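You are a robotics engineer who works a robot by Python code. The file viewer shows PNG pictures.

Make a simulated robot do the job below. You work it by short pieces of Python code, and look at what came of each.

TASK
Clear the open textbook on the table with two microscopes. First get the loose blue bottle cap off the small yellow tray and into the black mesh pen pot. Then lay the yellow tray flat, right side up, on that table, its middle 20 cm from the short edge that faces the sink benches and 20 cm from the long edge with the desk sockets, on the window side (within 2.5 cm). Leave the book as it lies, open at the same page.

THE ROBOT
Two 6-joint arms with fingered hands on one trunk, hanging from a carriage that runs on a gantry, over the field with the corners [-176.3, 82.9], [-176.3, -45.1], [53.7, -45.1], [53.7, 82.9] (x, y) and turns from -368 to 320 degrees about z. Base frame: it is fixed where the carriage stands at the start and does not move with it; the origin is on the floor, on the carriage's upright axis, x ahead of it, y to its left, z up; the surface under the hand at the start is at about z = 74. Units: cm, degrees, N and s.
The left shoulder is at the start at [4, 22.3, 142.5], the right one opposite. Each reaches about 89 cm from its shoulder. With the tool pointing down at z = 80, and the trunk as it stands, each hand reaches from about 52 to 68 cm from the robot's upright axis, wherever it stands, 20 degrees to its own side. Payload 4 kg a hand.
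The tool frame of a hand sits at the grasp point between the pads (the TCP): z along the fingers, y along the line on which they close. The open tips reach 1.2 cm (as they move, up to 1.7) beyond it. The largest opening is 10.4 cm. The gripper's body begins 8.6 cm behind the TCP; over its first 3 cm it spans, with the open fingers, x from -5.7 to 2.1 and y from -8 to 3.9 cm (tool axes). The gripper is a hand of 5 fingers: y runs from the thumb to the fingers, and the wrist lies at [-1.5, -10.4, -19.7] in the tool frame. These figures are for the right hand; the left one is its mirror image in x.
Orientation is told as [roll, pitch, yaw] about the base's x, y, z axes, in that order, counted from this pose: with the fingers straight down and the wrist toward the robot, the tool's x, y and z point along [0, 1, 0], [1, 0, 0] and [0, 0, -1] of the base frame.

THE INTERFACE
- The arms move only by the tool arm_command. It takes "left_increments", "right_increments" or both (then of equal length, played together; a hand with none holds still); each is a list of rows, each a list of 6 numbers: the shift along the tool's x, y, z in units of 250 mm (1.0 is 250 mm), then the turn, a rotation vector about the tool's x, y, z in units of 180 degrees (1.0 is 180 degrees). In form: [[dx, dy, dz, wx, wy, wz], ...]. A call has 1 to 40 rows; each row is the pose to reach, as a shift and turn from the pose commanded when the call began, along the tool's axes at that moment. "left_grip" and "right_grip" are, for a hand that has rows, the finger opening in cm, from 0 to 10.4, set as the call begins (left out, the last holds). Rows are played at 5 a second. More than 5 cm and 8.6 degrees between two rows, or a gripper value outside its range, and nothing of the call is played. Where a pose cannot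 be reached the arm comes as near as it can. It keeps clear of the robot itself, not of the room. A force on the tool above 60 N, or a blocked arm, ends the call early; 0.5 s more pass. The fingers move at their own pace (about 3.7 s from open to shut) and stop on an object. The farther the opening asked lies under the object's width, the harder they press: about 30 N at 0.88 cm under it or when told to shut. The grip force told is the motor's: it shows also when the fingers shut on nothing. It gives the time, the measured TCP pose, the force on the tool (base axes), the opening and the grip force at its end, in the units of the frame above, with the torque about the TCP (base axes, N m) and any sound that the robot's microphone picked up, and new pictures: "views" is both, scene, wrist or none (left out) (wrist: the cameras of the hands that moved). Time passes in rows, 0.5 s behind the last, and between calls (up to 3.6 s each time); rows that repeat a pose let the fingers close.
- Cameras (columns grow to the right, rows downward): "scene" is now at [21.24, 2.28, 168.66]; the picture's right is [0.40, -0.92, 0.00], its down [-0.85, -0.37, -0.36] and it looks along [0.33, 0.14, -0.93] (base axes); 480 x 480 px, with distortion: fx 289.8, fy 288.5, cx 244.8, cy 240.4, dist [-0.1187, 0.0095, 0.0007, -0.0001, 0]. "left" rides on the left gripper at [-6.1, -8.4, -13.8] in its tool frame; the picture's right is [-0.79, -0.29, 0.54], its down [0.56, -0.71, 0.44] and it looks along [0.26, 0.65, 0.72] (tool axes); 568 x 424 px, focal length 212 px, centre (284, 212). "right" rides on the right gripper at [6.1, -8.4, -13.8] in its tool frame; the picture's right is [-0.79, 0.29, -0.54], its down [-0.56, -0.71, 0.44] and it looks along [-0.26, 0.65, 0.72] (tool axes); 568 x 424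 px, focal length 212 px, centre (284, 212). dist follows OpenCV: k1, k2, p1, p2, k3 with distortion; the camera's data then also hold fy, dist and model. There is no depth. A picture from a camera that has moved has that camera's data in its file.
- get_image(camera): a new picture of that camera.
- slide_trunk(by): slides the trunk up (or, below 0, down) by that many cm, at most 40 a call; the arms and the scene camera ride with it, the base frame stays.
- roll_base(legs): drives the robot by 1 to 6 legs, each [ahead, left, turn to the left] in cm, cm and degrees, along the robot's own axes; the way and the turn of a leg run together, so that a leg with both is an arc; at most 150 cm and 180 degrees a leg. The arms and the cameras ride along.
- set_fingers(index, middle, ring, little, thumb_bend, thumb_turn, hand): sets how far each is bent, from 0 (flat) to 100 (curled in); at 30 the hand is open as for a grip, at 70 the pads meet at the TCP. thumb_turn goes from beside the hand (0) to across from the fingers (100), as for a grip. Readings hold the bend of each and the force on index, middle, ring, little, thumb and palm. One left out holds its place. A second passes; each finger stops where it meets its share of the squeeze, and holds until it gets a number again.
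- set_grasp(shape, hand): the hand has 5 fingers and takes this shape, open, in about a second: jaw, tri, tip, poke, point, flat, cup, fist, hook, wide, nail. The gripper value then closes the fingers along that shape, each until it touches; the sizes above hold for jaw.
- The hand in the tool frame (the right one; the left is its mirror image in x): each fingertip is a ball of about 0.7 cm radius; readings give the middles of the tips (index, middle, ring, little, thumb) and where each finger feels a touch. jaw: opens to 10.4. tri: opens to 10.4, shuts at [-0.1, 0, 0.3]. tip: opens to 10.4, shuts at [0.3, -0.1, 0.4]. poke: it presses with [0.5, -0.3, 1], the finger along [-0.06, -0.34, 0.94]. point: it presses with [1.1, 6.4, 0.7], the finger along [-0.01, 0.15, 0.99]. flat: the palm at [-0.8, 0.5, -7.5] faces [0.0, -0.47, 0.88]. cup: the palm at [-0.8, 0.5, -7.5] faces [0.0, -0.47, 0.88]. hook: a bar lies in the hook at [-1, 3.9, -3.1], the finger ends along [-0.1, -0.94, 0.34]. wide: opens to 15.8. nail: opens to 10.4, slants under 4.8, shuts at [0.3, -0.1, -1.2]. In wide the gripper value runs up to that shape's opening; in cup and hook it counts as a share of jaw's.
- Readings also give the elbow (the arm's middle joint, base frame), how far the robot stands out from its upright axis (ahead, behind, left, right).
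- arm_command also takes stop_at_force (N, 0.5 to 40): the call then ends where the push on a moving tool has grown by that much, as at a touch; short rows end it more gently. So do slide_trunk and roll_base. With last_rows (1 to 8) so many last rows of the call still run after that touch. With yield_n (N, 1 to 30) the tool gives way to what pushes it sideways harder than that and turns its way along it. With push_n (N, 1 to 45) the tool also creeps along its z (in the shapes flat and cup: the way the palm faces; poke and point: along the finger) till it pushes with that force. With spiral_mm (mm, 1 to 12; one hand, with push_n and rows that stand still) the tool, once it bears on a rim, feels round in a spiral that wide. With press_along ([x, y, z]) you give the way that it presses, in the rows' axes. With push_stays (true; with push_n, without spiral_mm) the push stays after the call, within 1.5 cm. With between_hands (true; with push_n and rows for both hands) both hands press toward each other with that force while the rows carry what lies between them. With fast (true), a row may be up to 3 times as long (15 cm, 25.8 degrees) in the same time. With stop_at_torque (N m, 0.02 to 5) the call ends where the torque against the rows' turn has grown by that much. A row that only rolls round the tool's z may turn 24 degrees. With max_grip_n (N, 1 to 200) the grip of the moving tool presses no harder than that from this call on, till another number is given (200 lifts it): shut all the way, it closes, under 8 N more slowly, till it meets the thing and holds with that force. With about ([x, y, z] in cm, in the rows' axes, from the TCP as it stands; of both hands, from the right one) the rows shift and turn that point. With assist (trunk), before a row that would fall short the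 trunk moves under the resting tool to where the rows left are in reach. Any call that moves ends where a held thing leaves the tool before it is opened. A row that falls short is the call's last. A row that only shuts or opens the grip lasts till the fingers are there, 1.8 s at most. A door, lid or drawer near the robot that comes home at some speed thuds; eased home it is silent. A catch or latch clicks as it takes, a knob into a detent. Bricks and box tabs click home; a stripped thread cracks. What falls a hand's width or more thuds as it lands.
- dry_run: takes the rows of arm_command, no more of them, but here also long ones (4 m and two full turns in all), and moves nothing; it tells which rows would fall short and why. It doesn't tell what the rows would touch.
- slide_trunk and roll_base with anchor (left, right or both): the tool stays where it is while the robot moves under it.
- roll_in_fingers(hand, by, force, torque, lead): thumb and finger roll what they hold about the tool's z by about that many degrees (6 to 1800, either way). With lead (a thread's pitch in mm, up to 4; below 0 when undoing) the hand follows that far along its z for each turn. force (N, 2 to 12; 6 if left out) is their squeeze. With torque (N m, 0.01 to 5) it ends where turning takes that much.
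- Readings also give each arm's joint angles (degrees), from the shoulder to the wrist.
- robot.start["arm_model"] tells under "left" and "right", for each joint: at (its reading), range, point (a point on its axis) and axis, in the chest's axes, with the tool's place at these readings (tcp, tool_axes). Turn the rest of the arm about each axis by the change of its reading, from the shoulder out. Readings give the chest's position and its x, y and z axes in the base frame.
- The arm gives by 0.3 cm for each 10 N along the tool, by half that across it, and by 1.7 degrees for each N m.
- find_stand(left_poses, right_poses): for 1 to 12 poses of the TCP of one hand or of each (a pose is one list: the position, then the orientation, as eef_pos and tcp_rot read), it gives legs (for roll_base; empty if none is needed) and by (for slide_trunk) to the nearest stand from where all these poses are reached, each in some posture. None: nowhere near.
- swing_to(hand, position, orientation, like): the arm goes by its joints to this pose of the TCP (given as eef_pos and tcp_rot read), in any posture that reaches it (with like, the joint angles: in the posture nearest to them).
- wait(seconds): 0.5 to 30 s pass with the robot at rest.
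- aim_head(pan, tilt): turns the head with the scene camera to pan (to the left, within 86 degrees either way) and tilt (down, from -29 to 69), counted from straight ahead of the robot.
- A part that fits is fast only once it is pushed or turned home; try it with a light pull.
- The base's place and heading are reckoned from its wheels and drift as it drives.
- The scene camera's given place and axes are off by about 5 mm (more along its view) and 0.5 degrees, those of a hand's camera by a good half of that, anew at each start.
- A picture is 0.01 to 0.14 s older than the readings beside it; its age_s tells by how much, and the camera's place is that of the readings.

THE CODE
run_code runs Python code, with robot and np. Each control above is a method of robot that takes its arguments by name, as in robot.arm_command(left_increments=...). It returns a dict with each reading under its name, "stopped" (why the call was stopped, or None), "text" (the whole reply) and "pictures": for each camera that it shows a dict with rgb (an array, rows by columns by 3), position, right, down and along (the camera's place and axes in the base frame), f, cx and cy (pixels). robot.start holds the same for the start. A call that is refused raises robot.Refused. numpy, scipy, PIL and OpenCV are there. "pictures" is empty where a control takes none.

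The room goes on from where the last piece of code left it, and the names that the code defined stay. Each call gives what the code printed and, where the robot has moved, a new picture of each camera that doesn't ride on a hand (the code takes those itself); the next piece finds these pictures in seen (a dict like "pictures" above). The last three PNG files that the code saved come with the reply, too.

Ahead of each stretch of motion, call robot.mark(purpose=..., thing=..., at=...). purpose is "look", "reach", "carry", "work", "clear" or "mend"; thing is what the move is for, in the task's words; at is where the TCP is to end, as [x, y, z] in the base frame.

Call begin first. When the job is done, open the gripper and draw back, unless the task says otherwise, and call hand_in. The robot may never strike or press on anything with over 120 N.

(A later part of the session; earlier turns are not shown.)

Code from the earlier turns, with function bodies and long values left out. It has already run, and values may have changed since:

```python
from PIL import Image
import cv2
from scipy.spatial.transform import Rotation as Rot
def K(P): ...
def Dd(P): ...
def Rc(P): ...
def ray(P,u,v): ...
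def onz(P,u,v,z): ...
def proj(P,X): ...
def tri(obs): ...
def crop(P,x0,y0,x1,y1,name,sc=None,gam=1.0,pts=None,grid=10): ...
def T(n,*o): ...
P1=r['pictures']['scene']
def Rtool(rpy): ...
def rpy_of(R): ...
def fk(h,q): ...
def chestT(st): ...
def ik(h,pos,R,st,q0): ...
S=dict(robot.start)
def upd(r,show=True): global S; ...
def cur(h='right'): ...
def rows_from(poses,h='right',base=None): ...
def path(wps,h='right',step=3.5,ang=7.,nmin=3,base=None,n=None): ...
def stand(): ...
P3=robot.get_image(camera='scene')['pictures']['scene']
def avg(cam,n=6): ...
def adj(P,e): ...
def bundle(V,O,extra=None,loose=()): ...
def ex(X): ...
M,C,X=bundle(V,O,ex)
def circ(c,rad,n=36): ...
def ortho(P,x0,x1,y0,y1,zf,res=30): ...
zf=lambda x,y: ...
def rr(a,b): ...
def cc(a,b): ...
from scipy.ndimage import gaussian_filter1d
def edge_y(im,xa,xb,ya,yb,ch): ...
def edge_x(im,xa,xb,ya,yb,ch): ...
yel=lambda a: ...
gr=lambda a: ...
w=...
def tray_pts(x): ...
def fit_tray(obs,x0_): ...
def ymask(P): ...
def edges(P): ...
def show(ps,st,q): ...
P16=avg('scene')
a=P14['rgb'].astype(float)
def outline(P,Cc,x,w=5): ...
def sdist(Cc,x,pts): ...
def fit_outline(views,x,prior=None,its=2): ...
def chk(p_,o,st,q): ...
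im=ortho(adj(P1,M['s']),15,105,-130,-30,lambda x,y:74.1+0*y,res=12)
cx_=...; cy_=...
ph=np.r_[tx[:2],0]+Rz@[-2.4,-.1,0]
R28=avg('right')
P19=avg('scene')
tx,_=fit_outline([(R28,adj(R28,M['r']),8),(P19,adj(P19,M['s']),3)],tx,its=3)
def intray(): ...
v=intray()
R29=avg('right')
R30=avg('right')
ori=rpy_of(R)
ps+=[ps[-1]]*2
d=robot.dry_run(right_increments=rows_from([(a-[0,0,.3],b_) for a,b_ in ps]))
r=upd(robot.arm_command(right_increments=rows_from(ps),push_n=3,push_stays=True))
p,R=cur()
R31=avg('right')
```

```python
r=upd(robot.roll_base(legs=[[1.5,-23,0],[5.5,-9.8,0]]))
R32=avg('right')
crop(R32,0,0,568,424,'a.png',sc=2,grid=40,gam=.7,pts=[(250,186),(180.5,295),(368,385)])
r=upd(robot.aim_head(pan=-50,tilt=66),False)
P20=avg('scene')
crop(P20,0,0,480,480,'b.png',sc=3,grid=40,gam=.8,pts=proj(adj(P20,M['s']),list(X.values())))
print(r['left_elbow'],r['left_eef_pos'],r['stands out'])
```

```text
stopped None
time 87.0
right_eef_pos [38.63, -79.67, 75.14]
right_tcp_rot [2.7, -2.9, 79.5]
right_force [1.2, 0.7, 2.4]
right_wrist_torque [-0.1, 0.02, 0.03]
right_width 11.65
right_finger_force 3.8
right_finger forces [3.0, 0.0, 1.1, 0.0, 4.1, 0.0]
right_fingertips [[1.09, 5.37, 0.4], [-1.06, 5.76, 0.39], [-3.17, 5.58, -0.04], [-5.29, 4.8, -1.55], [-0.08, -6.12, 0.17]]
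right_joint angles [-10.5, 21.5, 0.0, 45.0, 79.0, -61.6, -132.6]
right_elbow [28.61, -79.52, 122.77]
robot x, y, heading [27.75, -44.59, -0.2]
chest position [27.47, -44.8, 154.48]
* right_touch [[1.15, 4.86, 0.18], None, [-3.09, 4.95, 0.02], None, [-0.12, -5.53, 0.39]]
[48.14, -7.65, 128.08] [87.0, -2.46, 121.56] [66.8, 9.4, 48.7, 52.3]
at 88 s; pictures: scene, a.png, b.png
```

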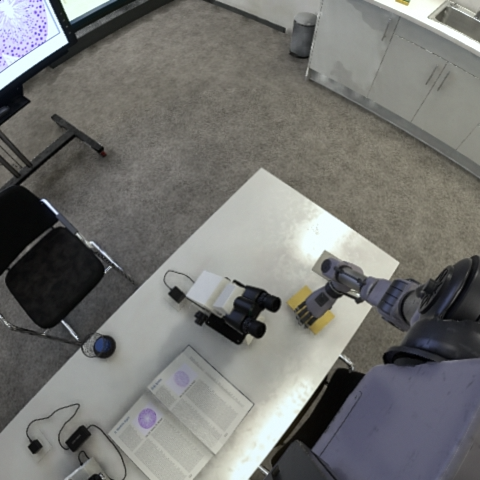

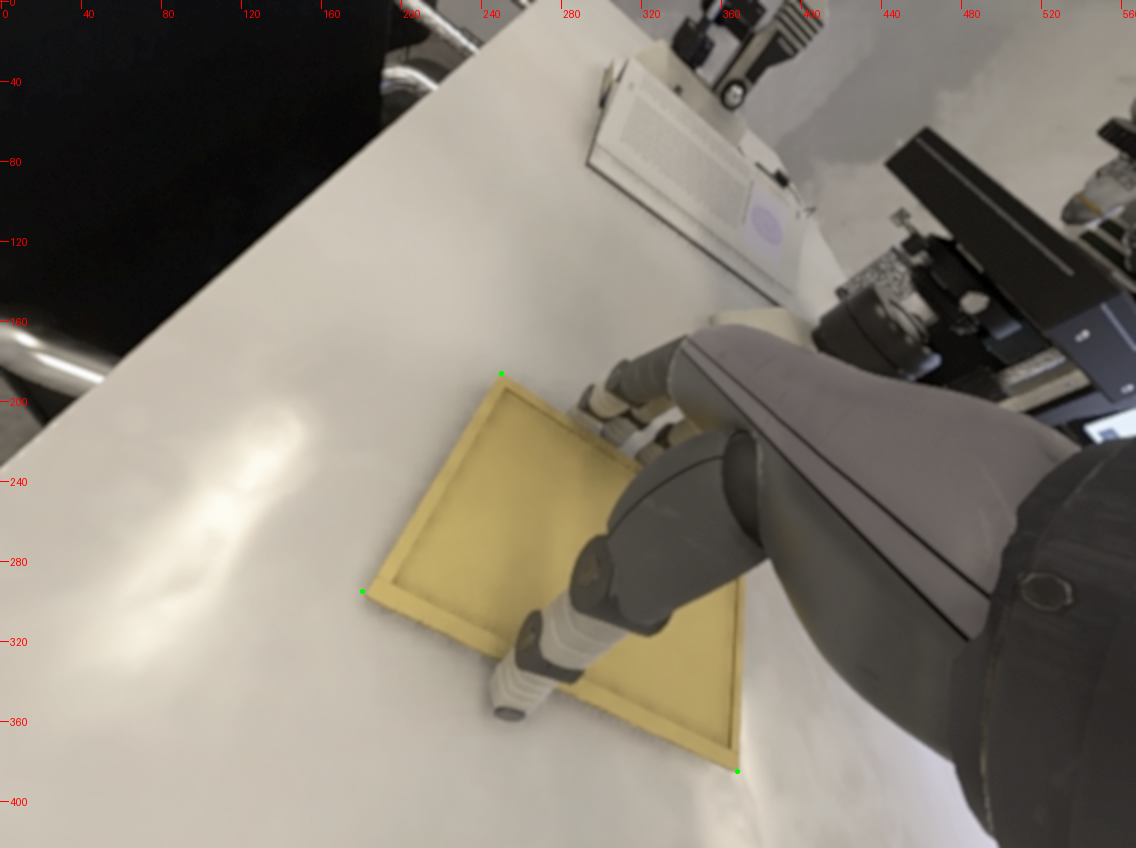

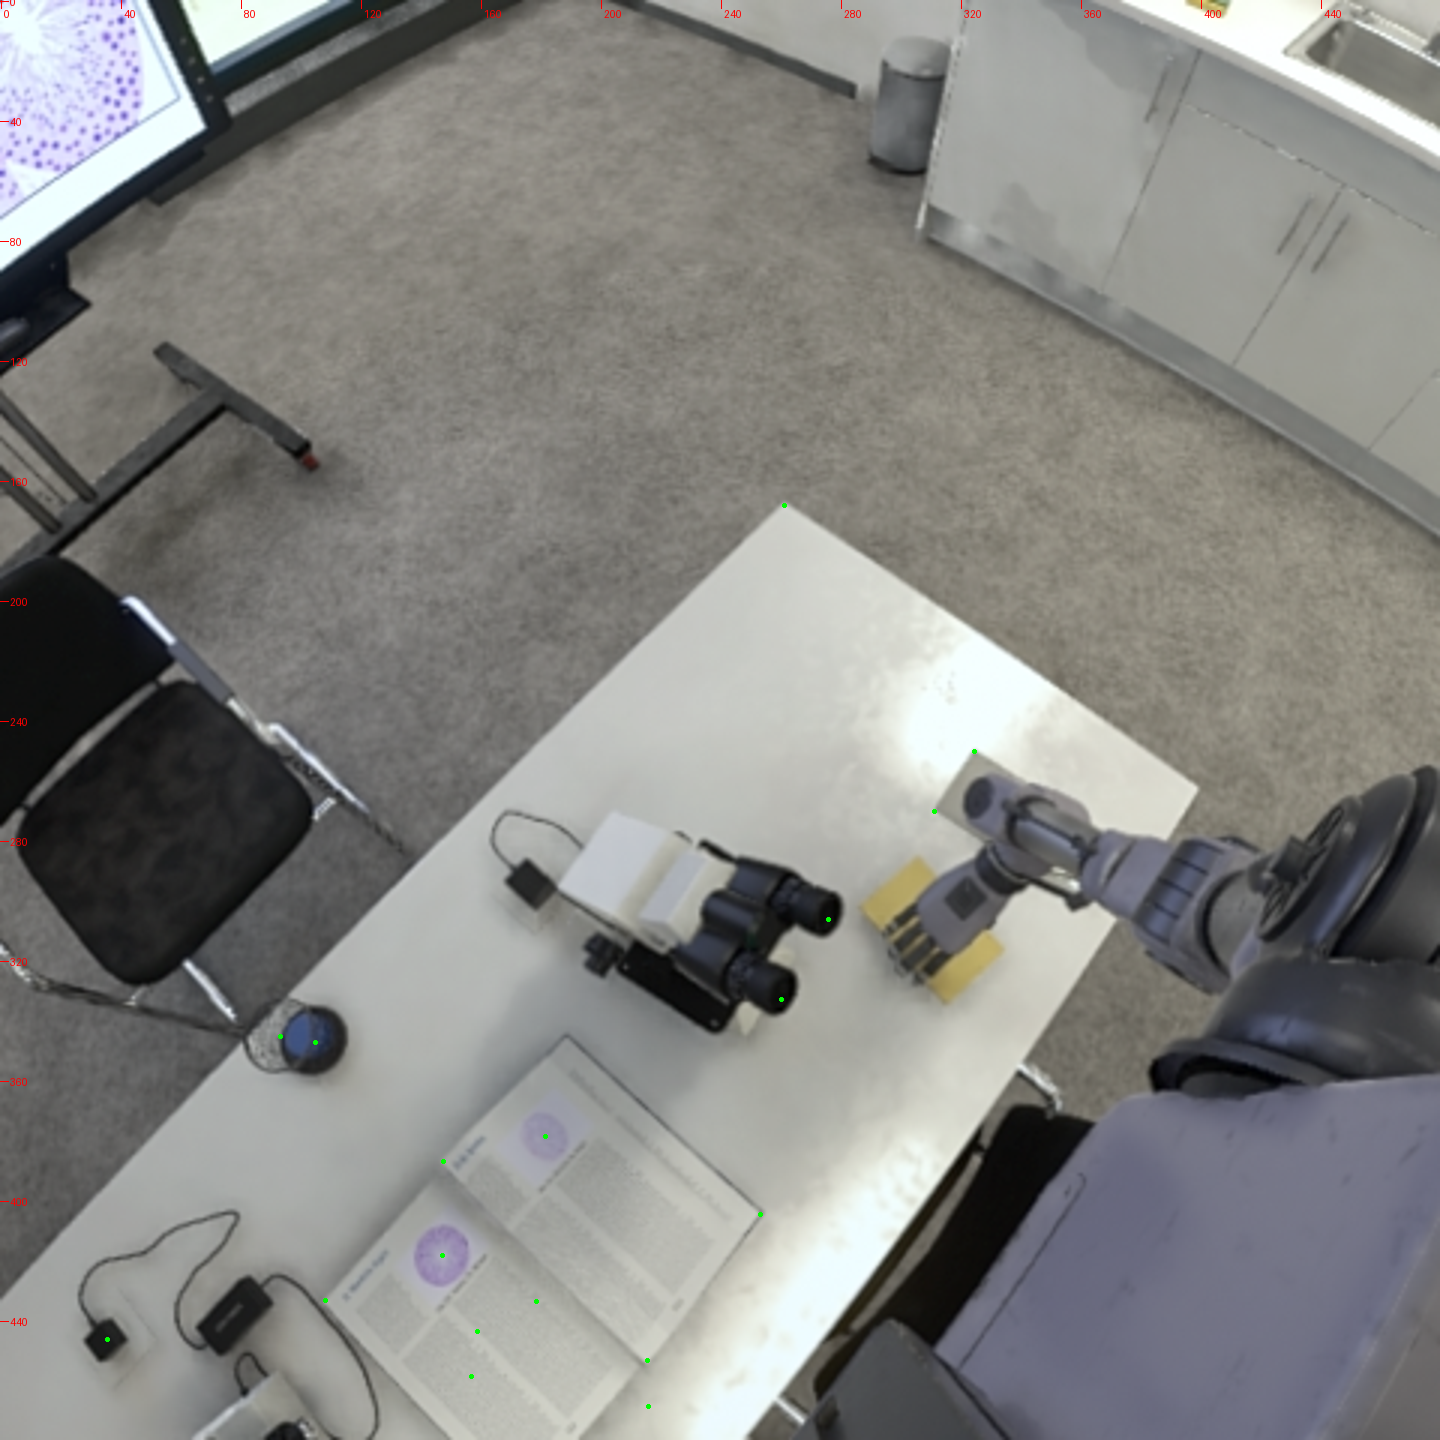

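```python
def table_edges(P):
    Cc=adj(P,M['s']);rs=20;im=ortho(Cc,15,105,-130,-70,lambda x,y:73.95+0*y,res=rs).astype(float).mean(-1)
    def e1(pr,a,b_):
        g=np.abs(gaussian_filter1d(pr,3,order=1));i=a+np.argmax(g[a:b_]);w=g[i-8:i+9]**2;return ((w*np.arange(i-8,i+9)).sum()/w.sum()+.5)/rs
    xf=105-e1(im[:,22*rs:36*rs].mean(1),6*rs,13*rs);yr=-70-e1(im[22*rs:36*rs].mean(0),45*rs,53*rs)
    return xf,yr
for P in (P1,P3,P16,P20): print(np.round(table_edges(P),2))
xf,yr=table_edges(P20);goal=np.array([xf-20,yr+20]);print(goal)
p,R=cur()
tx,_=fit_outline([(R32,adj(R32,M['r']),8),(P20,adj(P20,M['s']),3)],np.r_[(p+R@[-2.4,-.4,0])[:2],74.35,4.5,0,-10.5],its=4)
tray_t=R.T@(tx[:3]-p);print(tray_t)
dy=tx[5]-rpy_of(R)[2];print(dy)
oe=np.array([2.8,-2.9,-90-dy]);pe=np.r_[goal-(Rtool(oe)@tray_t)[:2],p[2]];print(pe,oe)
q=S['right_joint angles'];st=stand()
for z in (150,145,140,137.5): q=chk(tuple(p),tuple(rpy_of(R).round()),(st[0],st[1],0,z),q)
wps=[((45,-82,p[2]),(2.8,-2.9,78)),((59,-85,p[2]),(2.8,-2.9,58)),(pe,oe)]
ps=path(wps,step=2.2,ang=5)
for p_,R_ in ps[::2]+ps[-1:]:
    q,e,pts=ik('right',p_,R_,(st[0],st[1],0,137.5),q)
    c=np.array([p_+R_@(tray_t+[a,b_,0]) for a,b_ in ((7.75,5.1),(7.75,-5.1),(-7.75,-5.1),(-7.75,5.1))])[:,:2].astype(np.float32)
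    print(p_,q.round(0),round(e,2),pts[3].round(0),'tray ymax',c[:,1].max().round(1),'holder',-round(max(cv2.pointPolygonTest(c,(float(x),-93.2),True) for x in range(30,51)),1),'elb-eye',np.linalg.norm(pts[3]-[49,-65,112]).round(1))
```

```text
[  95.41 -118.87]
[  95.28 -118.81]
[  95.33 -118.96]
[  95.43 -118.94]
[ 75.43 -98.94]
tray [ 40.89 -80.21  74.16   4.08   0.41  -9.97   0.23   0.12] rms 0.09565618510322338 [84, 33] cost 8.681438219116004
[-2.34 -0.16  0.86]
-89.47419483557948
[ 75.56 -96.65  75.14] [ 2.8  -2.9  -0.53]
   (np.float64(38.65), np.float64(-79.69), np.float64(75.14)) (np.float64(3.0), np.float64(-3.0), np.float64(80.0)) (27.49, -44.82, 0, 150) [ -22.   25.    0.   68.   78.  -63. -119.] 0.0 elb [ 22. -82. 120.] wr [ 39. -91.  94.]
   (np.float64(38.65), np.float64(-79.69), np.float64(75.14)) (np.float64(3.0), np.float64(-3.0), np.float64(80.0)) (27.49, -44.82, 0, 145) [ -31.   30.    0.   85.   79.  -62. -108.] 0.0 elb [ 19. -84. 118.] wr [ 39. -91.  94.]
   (np.float64(38.65), np.float64(-79.69), np.float64(75.14)) (np.float64(3.0), np.float64(-3.0), np.float64(80.0)) (27.49, -44.82, 0, 140) [ -39.   37.    0.   98.   81.  -58. -100.] 0.0 elb [ 16. -88. 117.] wr [ 39. -91.  94.]
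   (np.float64(38.65), np.float64(-79.69), np.float64(75.14)) (np.float64(3.0), np.float64(-3.0), np.float64(80.0)) (27.49, -44.82, 0, 137.5) [-43.  41.   0. 104.  83. -55. -96.] 0.0 elb [ 16. -90. 117.] wr [ 39. -91.  94.]
[ 39.05 -79.86  75.14] [-43.  42.   0. 104.  83. -55. -95.] 0.0 [ 16. -90. 117.] tray ymax -74.0 holder 6.4 elb-eye 41.5
[ 42.3  -81.13  75.14] [-37.  42.   0. 101.  84. -58. -95.] 0.0 [ 18. -90. 115.] tray ymax -75.2 holder 5.2 elb-eye 39.8
[ 46.47 -82.37  75.14] [-30.  41.   0.  96.  84. -62. -93.] 0.0 [ 21. -90. 114.] tray ymax -76.3 holder 4.6 elb-eye 37.4
[ 50.74 -83.21  75.14] [-24.  40.   0.  92.  83. -63. -89.] 0.0 [ 23. -89. 112.] tray ymax -76.9 holder 4.6 elb-eye 35.1
[ 55.03 -83.98  75.14] [-18.  38.   0.  88.  82. -63. -84.] 0.0 [ 26. -88. 111.] tray ymax -77.2 holder 5.3 elb-eye 32.9
[ 59.24 -85.08  75.14] [-13.  37.   0.  84.  80. -60. -78.] 0.0 [ 28. -88. 110.] tray ymax -78.0 holder 6.6 elb-eye 30.8
[ 63.24 -86.75  75.14] [ -8.  36.   0.  79.  78. -57. -72.] 0.0 [ 31. -87. 109.] tray ymax -79.4 holder 8.4 elb-eye 28.8
[ 66.72 -88.63  75.14] [ -3.  34.   0.  74.  75. -53. -65.] 0.0 [ 33. -87. 109.] tray ymax -81.3 holder 10.8 elb-eye 27.1
[ 69.63 -90.61  75.14] [  0.  33.   0.  70.  71. -48. -57.] 0.0 [ 35. -86. 109.] tray ymax -83.5 holder 13.4 elb-eye 25.7
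[ 72.06 -92.66  75.14] [  4.  32.   0.  66.  66. -44. -48.] 0.0 [ 36. -85. 109.] tray ymax -85.9 holder 15.9 elb-eye 24.3
[ 74.07 -94.74  75.14] [  7.  31.   0.  62.  59. -39. -38.] 0.0 [ 38. -85. 109.] tray ymax -88.6 holder 18.4 elb-eye 22.9
[ 75.41 -96.43  75.14] [  9.  30.   0.  58.  53. -36. -29.] 0.0 [ 39. -84. 109.] tray ymax -90.9 holder 20.2 elb-eye 21.8
[ 75.56 -96.65  75.14] [ 10.  30.   0.  58.  52. -35. -28.] 0.0 [ 39. -84. 109.] tray ymax -91.2 holder 20.4 elb-eye 21.7
at 88 s; pictures: none, as the robot has not moved
```

```python
robot.mark(purpose='carry',thing='yellow tray (guided flat along the table)',at=list(pe.round(1)))
r=upd(robot.slide_trunk(by=-16,anchor='right'))
R33=avg('right')
crop(R33,160,150,480,424,'b.png',sc=4,grid=20,gam=.7,pts=[(250,186),(180.5,295),(368,385)])
print(r['left_elbow'],r['left_eef_pos'],r['left_force'])
```

```text
stopped None
time 91.4
right_eef_pos [38.65, -79.6, 75.21]
right_tcp_rot [2.7, -2.8, 79.4]
right_force [0.1, 1.0, 2.3]
right_wrist_torque [-0.13, 0.01, -0.02]
right_width 11.65
right_finger_force 4.1
right_finger forces [2.7, 0.0, 0.4, 0.0, 3.5, 0.0]
right_fingertips [[1.02, 5.38, 0.41], [-1.06, 5.76, 0.39], [-3.17, 5.58, -0.04], [-5.29, 4.8, -1.55], [-0.09, -5.99, 0.07]]
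right_joint angles [-42.1, 39.4, 0.0, 102.4, 81.7, -55.9, -96.7]
right_elbow [15.96, -88.81, 116.86]
robot x, y, heading [27.77, -44.62, -0.2]
chest position [27.56, -44.83, 138.74]
* right_touch [[1.04, 4.83, 0.23], None, [-3.15, 4.81, 0.13], None, [-0.1, -5.57, 0.49]]
[48.12, -7.64, 111.86] [86.9, -2.61, 105.59] [0.1, 0.1, -1.2]
at 91 s; pictures: scene, b.png
```

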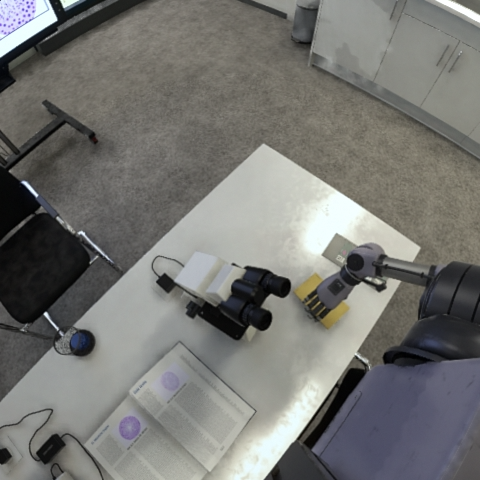

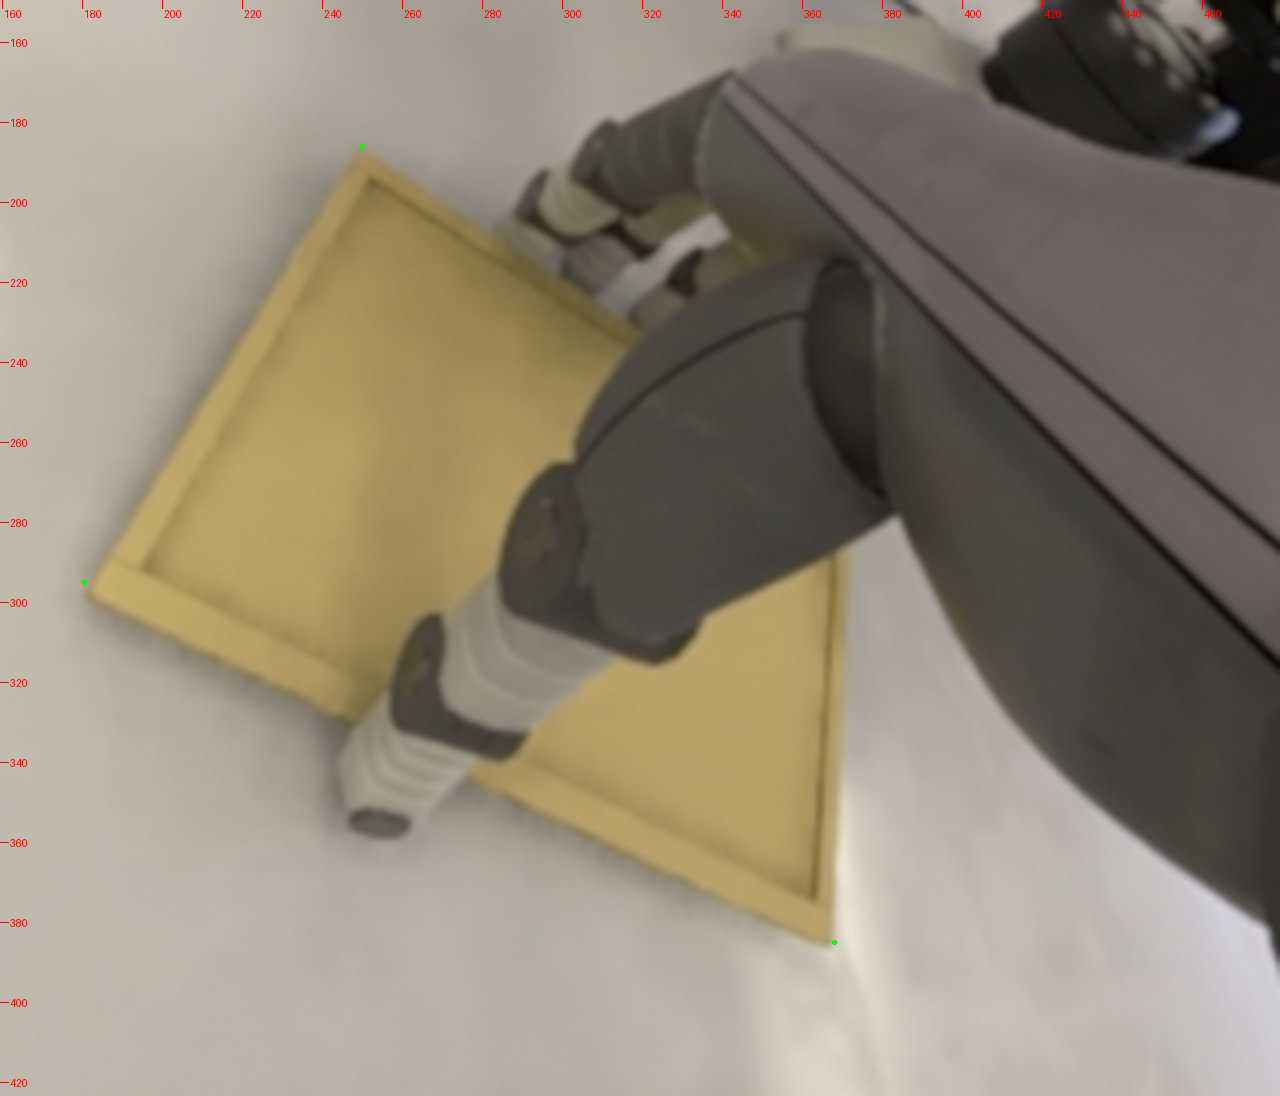

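```python
p,R=cur();z=p[2]-.1;pe[2]=z
wps=[((45,-82,z),(2.8,-2.9,78)),((59,-85,z),(2.8,-2.9,58)),(pe,oe)]
ps=path(wps,step=2.2,ang=5)
d=robot.dry_run(right_increments=rows_from([(a-[0,0,.3],b_) for a,b_ in ps]));print(len(ps),d['text']);assert 'every row' in d['text']
r=upd(robot.arm_command(right_increments=rows_from(ps),push_n=3.5))
R34=avg('right');P21=avg('scene')
crop(R34,0,0,568,424,'a.png',sc=2,grid=40,gam=.7,pts=[(250,186),(180.5,295),(368,385)])
crop(P21,170,120,430,330,'b.png',sc=5,grid=20,gam=.9)
p,R=cur()
try:
    tx,_=fit_outline([(R34,adj(R34,M['r']),10),(P21,adj(P21,M['s']),3)],np.r_[(p+R@tray_t),4,0,rpy_of(R)[2]+dy],its=4)
except Exception as e: print(e)
print(table_edges(P21))
```

```text
24 every row is in reach
right fingertips at the last pose, as now bent (base frame): [[81.0, -95.5, 74.6], [81.4, -97.5, 74.6], [81.1, -99.6, 74.8], [80.3, -101.9, 76.2], [69.6, -96.5, 74.3]]
stopped None
time 96.6
right_eef_pos [75.54, -96.45, 74.99]
right_tcp_rot [3.0, -2.5, -0.5]
right_force [-0.3, 0.3, 2.9]
right_wrist_torque [-0.03, 0.2, -0.08]
right_width 9.87
right_finger_force 4.1
right_finger forces [2.5, 0.0, 0.3, 0.1, 5.2, 0.1]
right_fingertips [[1.02, 5.38, 0.41], [-1.06, 5.76, 0.39], [-3.17, 5.58, -0.04], [-5.29, 4.8, -1.55], [-0.03, -6.12, 0.12]]
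right_joint angles [11.9, 28.8, 0.0, 53.3, 54.3, -34.6, -32.3]
right_elbow [40.61, -83.62, 109.9]
robot x, y, heading [27.77, -44.62, -0.2]
chest position [27.55, -44.83, 138.74]
* right_touch [[0.98, 4.78, 0.28], None, [-3.12, 4.81, 0.11], None, [-0.14, -5.75, 0.35]]
* right joints allow a turn about the tool's z of [100.0, -20.0]
tray [ 75.29 -98.89  74.15   3.19  -0.09 -90.16   0.15   0.12] rms 0.1029602172507641 [85, 23] cost 12.922220735297156
(np.float64(95.45906909157377), np.float64(-118.97168819012495))
at 97 s; pictures: scene, a.png, b.png
```

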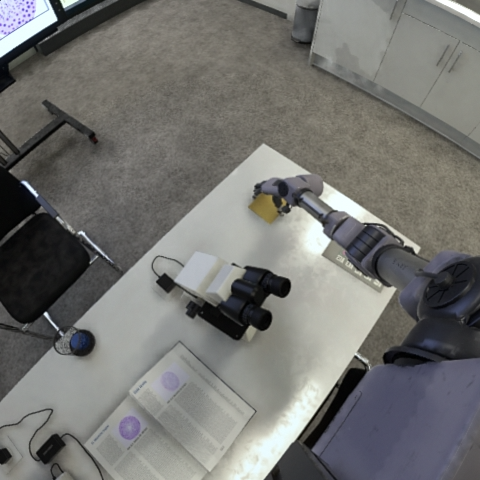

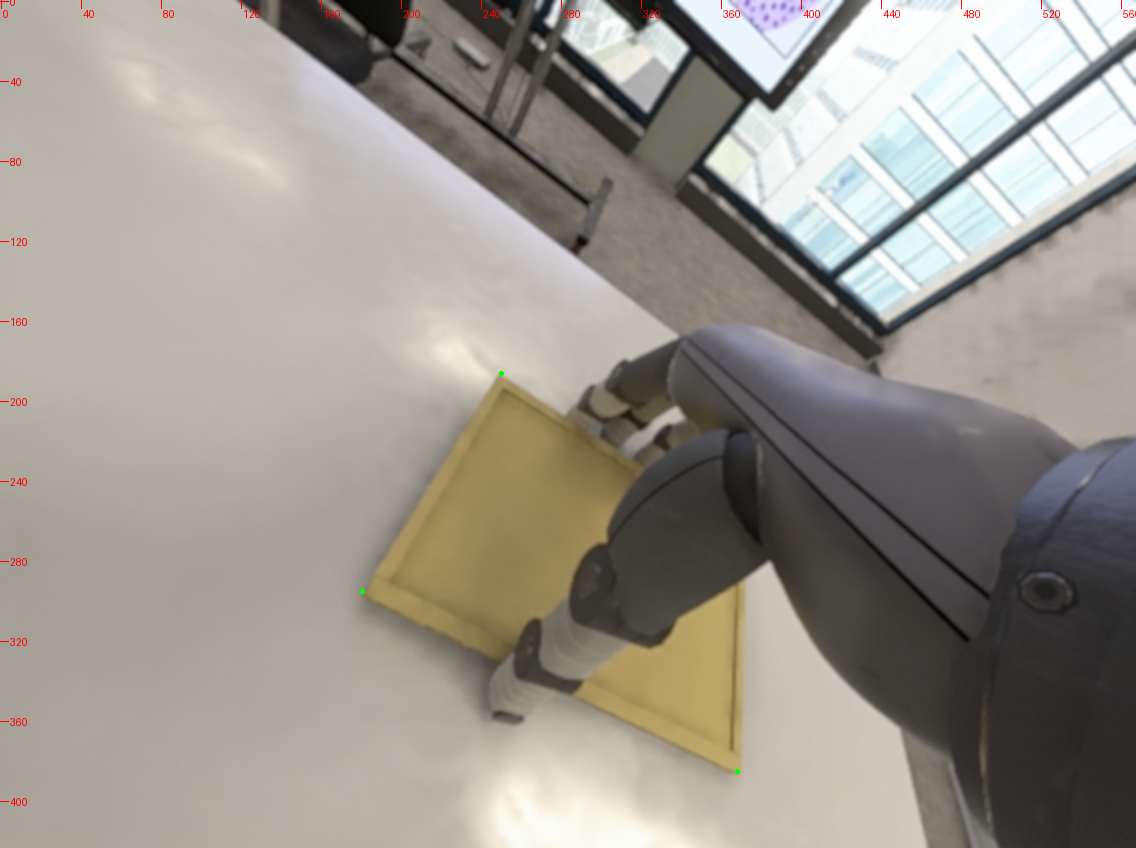

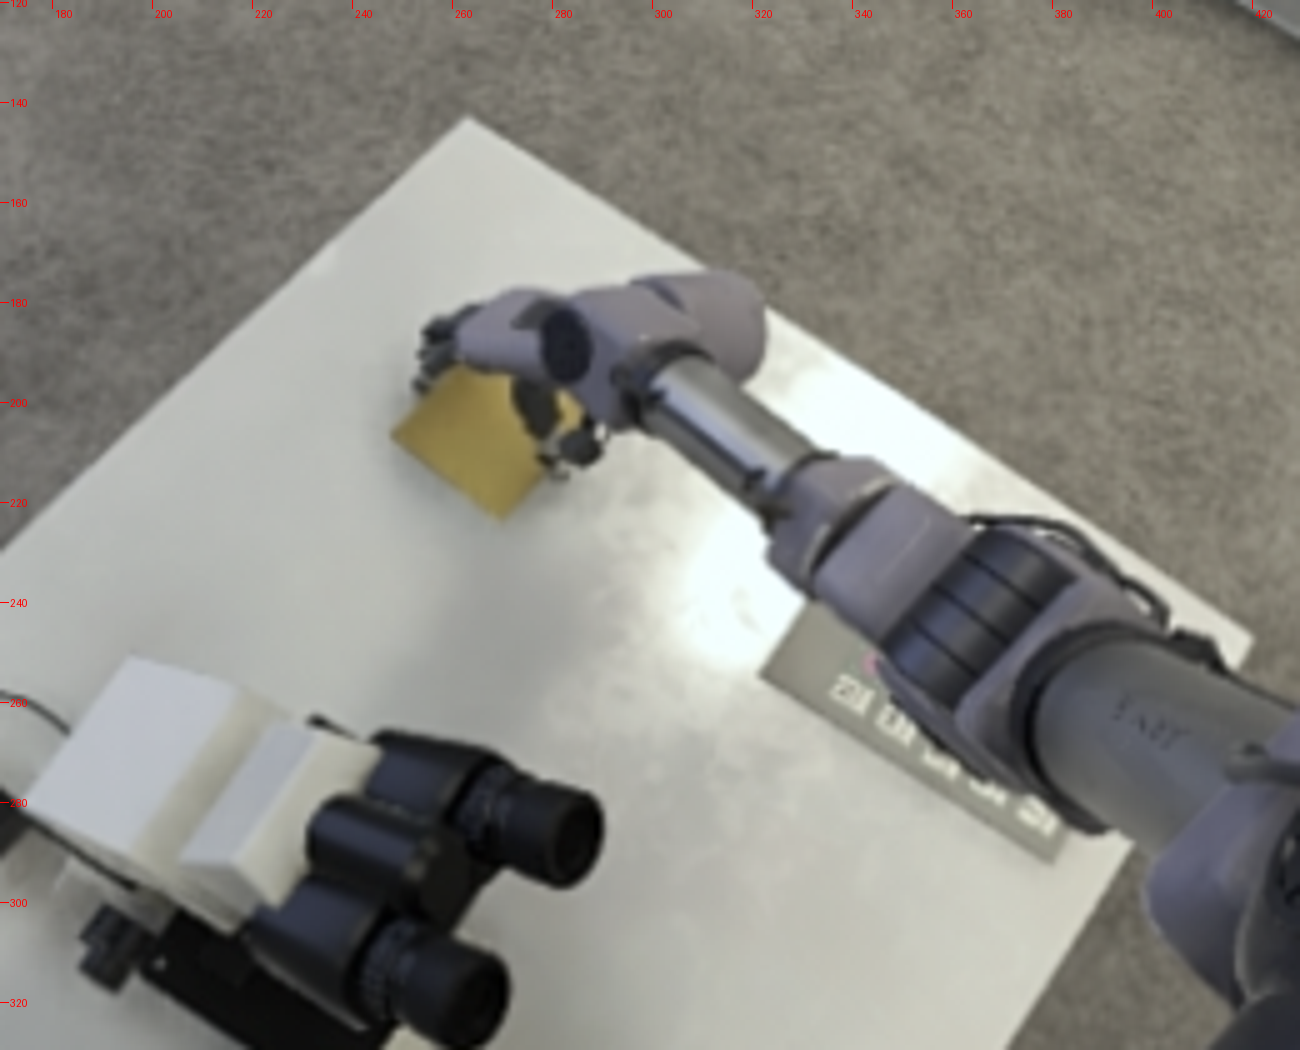

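```python
robot.mark(purpose='clear',thing='yellow tray',at=[57,-97,93])
r=upd(robot.arm_command(right_increments=[[0]*6]*4,right_grip=12.6),False)
print(r['stopped'],r['right_fingertips'],r['right_finger forces'],r.get('heard'))
assert max(r['right_finger forces'])<.6 and r['right_fingertips'][0][1]>6.2 and r['right_fingertips'][4][1]<-6.4
p,R=cur()
ps=path([(p+[-.3,0,5],(2,-2,0)),((57,-97,93),(0,0,5))],step=3)
q=S['right_joint angles']
for p_,R_ in ps[::3]+ps[-1:]:
    q,e,pts=ik('right',p_,R_,stand(),q);print(p_,q.round(0),round(e,2),pts[3].round(0))
d=robot.dry_run(right_increments=rows_from(ps));print(d['text']);assert 'every row' in d['text']
r=upd(robot.arm_command(right_increments=rows_from(ps)))
R35=avg('right');P22=avg('scene')
crop(P22,0,120,480,480,'b.png',sc=3,grid=40,gam=.9,pts=proj(adj(P22,M['s']),[X[k] for k in ('potB','bFL','bNR','gutF','gutN','purple','purple2','slide1','slide2','plug1')]))
rs=20;im=ortho(adj(P22,M['s']),55,100,-124,-79,lambda x,y:74.2+0*y,res=rs);Image.fromarray(im).save('a.png')
a=im.astype(float);m=(a[...,0]-a[...,2]);m=m>0.5*np.percentile(m,98)
(cx_,cy_),(w,h),an=cv2.minAreaRect(np.argwhere(m)[:,::-1].astype(np.float32))
xf,yr=table_edges(P22);print('size',w/rs,h/rs,an,'from long edge',xf-(100-(cy_+.5)/rs),'from short edge',(-79-(cx_+.5)/rs)-yr)
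crop(R35,0,0,568,424,'c.png',sc=2,grid=40,gam=.7)
```

```text
None [[1.24, 6.79, -0.01], [-1.03, 7.0, -0.23], [-3.16, 7.01, -0.6], [-5.78, 6.51, -2.55], [-0.01, -7.12, -0.37]] [0.0, 0.0, 0.0, 0.0, 0.0, 0.0] None
[ 75.67 -96.52  75.4 ] [ 12.  29.   0.  54.  54. -35. -32.] 0.0 [ 40. -84. 110.]
[ 74.66 -96.53  82.41] [  2.  35.   0.  76.  45. -42. -13.] 0.0 [ 35. -87. 110.]
[ 69.24 -96.67  88.45] [-16.  48.   0.  97.  45. -41.   4.] 0.0 [ 28. -93. 116.]
[ 61.8  -96.87  91.88] [-55.  81.   0.  96. -28.  -3. 106.] 0.03 [  29. -101.  133.]
[ 57. -97.  93.] [-56.  77.   0.  97. -24.  -4.  97.] 3.63 [  27. -101.  132.]
[ 57. -97.  93.] [-56.  77.   0.  97. -24.  -4.  97.] 3.63 [  27. -101.  132.]
right hand would fall short: row 10, 11, 12, 13 (row 10: the arm can't take that pose from this posture; short by 0.6 cm and 0.0 degrees; the last pose is in reach with the trunk moved by 5.0 cm; with assist the robot looks for a place from which the rows are in reach)
right fingertips at the last pose, as now bent (base frame): [[63.5, -95.1, 93.1], [63.9, -97.3, 93.2], [64.1, -99.5, 93.6], [63.8, -102.0, 95.5], [49.8, -97.5, 93.4]]
Traceback (most recent call last):
  File "code59", line 11, in <module>
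    d=robot.dry_run(right_increments=rows_from(ps));print(d['text']);assert 'every row' in d['text']
                                                                            ^^^^^^^^^^^^^^^^^^^^^^^^
AssertionError
at 99 s; pictures: scene
```

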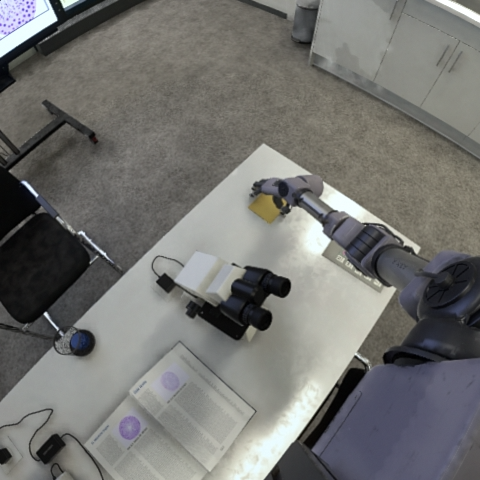

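```python
p,R=cur()
for end,o in (((64,-93,91),(0,0,8)),((66,-92,91),(0,0,8)),((69,-93,91),(0,0,5))):
    ps=path([(p+[-.3,0,5],(2,-2,0)),(end,o)],step=3)
    q=S['right_joint angles']
    for p_,R_ in ps: q,e,pts=ik('right',p_,R_,stand(),q)
    d=robot.dry_run(right_increments=rows_from(ps));print(end,q.round(0),pts[3].round(0),pts[5].round(0),d['text'][:40])
    if 'every row' in d['text'] and q[5]<-20: break
else: raise RuntimeError
robot.mark(purpose='clear',thing='yellow tray',at=list(end))
r=upd(robot.arm_command(right_increments=rows_from(ps)))
R35=avg('right');P22=avg('scene')
crop(P22,0,120,480,480,'b.png',sc=3,grid=40,gam=.9,pts=proj(adj(P22,M['s']),[X[k] for k in ('potB','bFL','bNR','gutF','gutN','purple','purple2','slide1','slide2','plug1')]))
rs=20;im=ortho(adj(P22,M['s']),55,100,-124,-79,lambda x,y:74.2+0*y,res=rs);Image.fromarray(im).save('a.png')
a=im.astype(float);m=(a[...,0]-a[...,2]);m=m>0.5*np.percentile(m,98)
(cx_,cy_),(w,h),an=cv2.minAreaRect(np.argwhere(m)[:,::-1].astype(np.float32))
xf,yr=table_edges(P22);print('size',w/rs,h/rs,an,'from long edge',xf-(100-(cy_+.5)/rs),'from short edge',(-79-(cx_+.5)/rs)-yr)
crop(R35,0,0,568,424,'c.png',sc=2,grid=40,gam=.7)
```

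```text
(64, -93, 91) [-35.  61.   0. 110.  38. -31.  20.] [ 24. -97. 123.] [ 54. -96. 111.] every row is in reach
right fingertips a
stopped None
time 101.7
right_eef_pos [63.87, -92.76, 90.95]
right_tcp_rot [-0.4, -0.1, 7.7]
right_force [0.0, -0.5, -0.2]
right_wrist_torque [-0.02, -0.01, -0.01]
right_width 12.08
right_finger_force 0.1
right_finger forces [0.0, 0.1, 0.0, 0.0, 0.0, 0.0]
right_fingertips [[1.24, 6.79, -0.01], [-1.03, 7.0, -0.23], [-3.16, 7.01, -0.6], [-5.78, 6.51, -2.55], [-0.01, -7.12, -0.37]]
right_joint angles [-35.3, 61.1, 0.0, 110.9, 36.4, -30.8, 22.3]
right_elbow [24.08, -97.47, 123.27]
robot x, y, heading [27.77, -44.62, -0.2]
chest position [27.54, -44.81, 138.74]
* right joints allow a turn about the tool's z of [130.0, -110.0]
size 15.556204223632813 10.489973449707032 0.3744768798351288 from long edge 20.08710559637045 from short edge 20.2121356982192
at 102 s; pictures: scene, b.png, a.png, c.png
```

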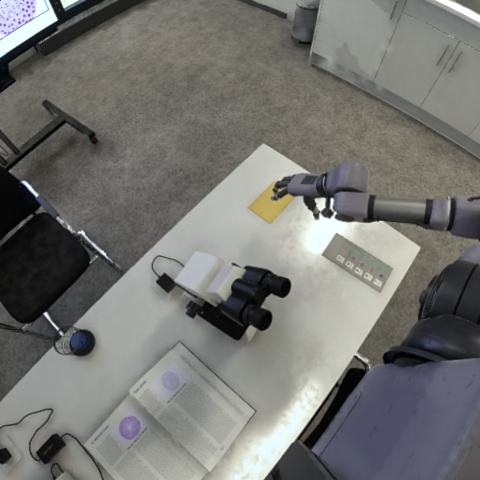

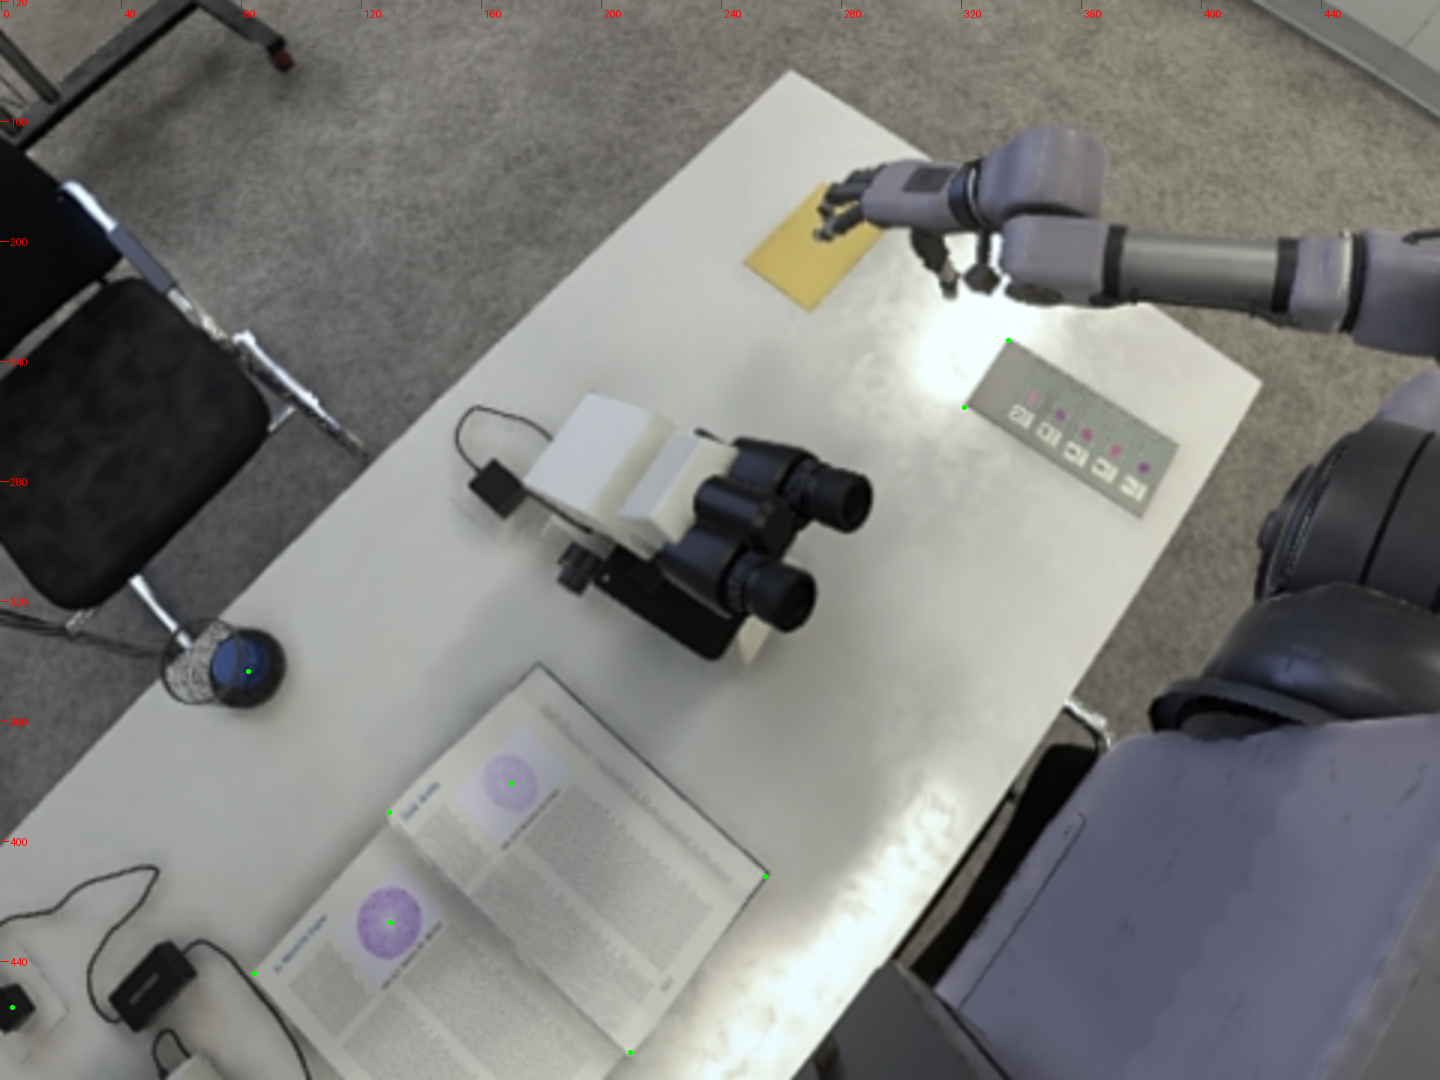

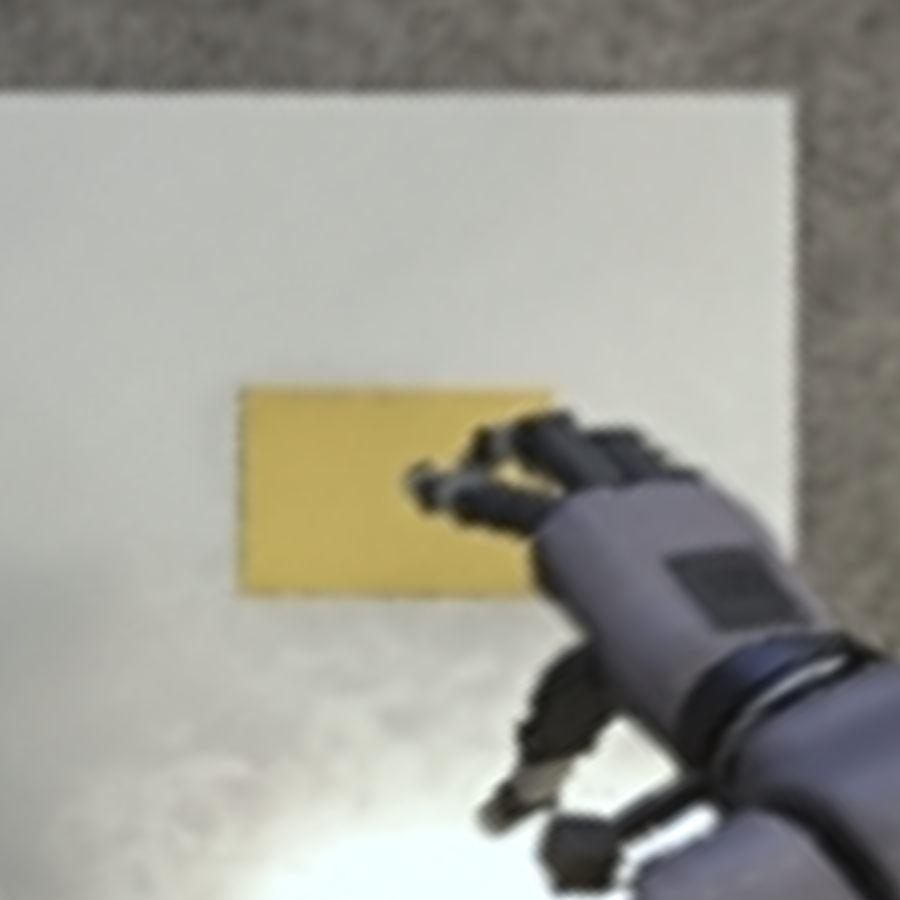

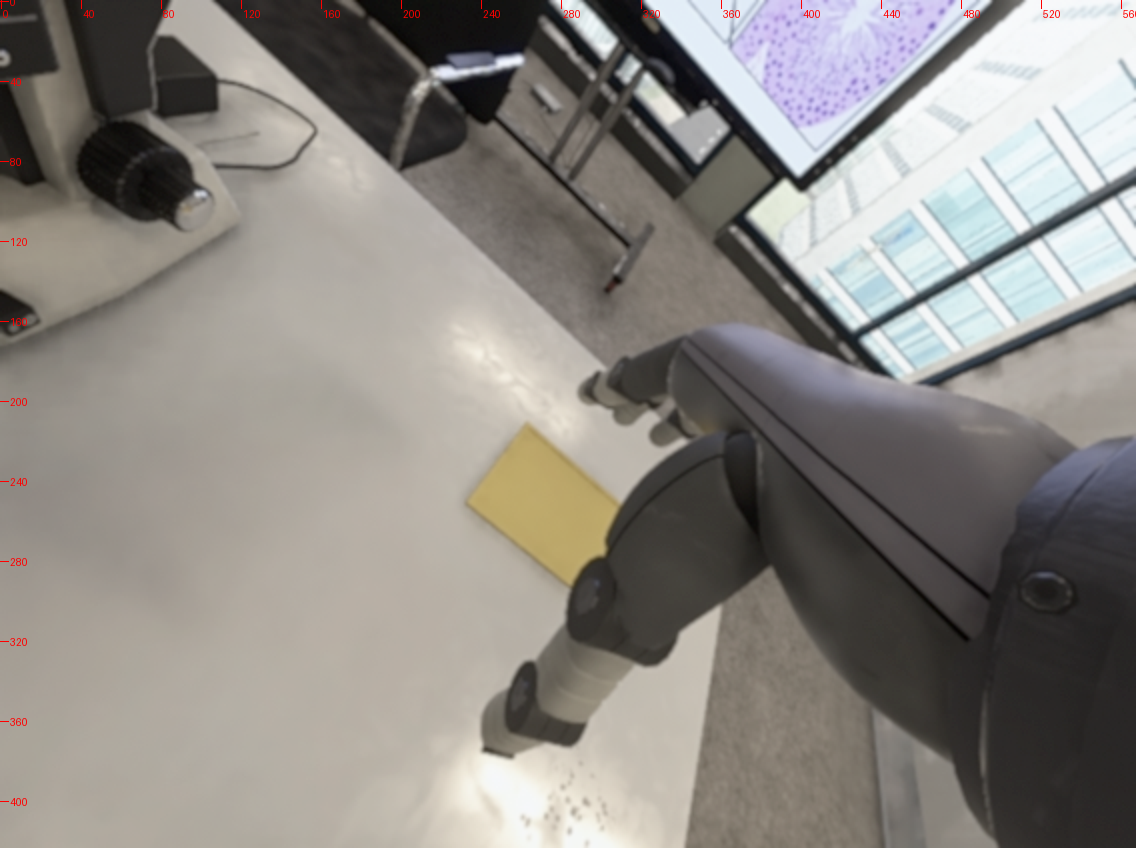

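Request:
hand_in()

```text
Handed in.
```

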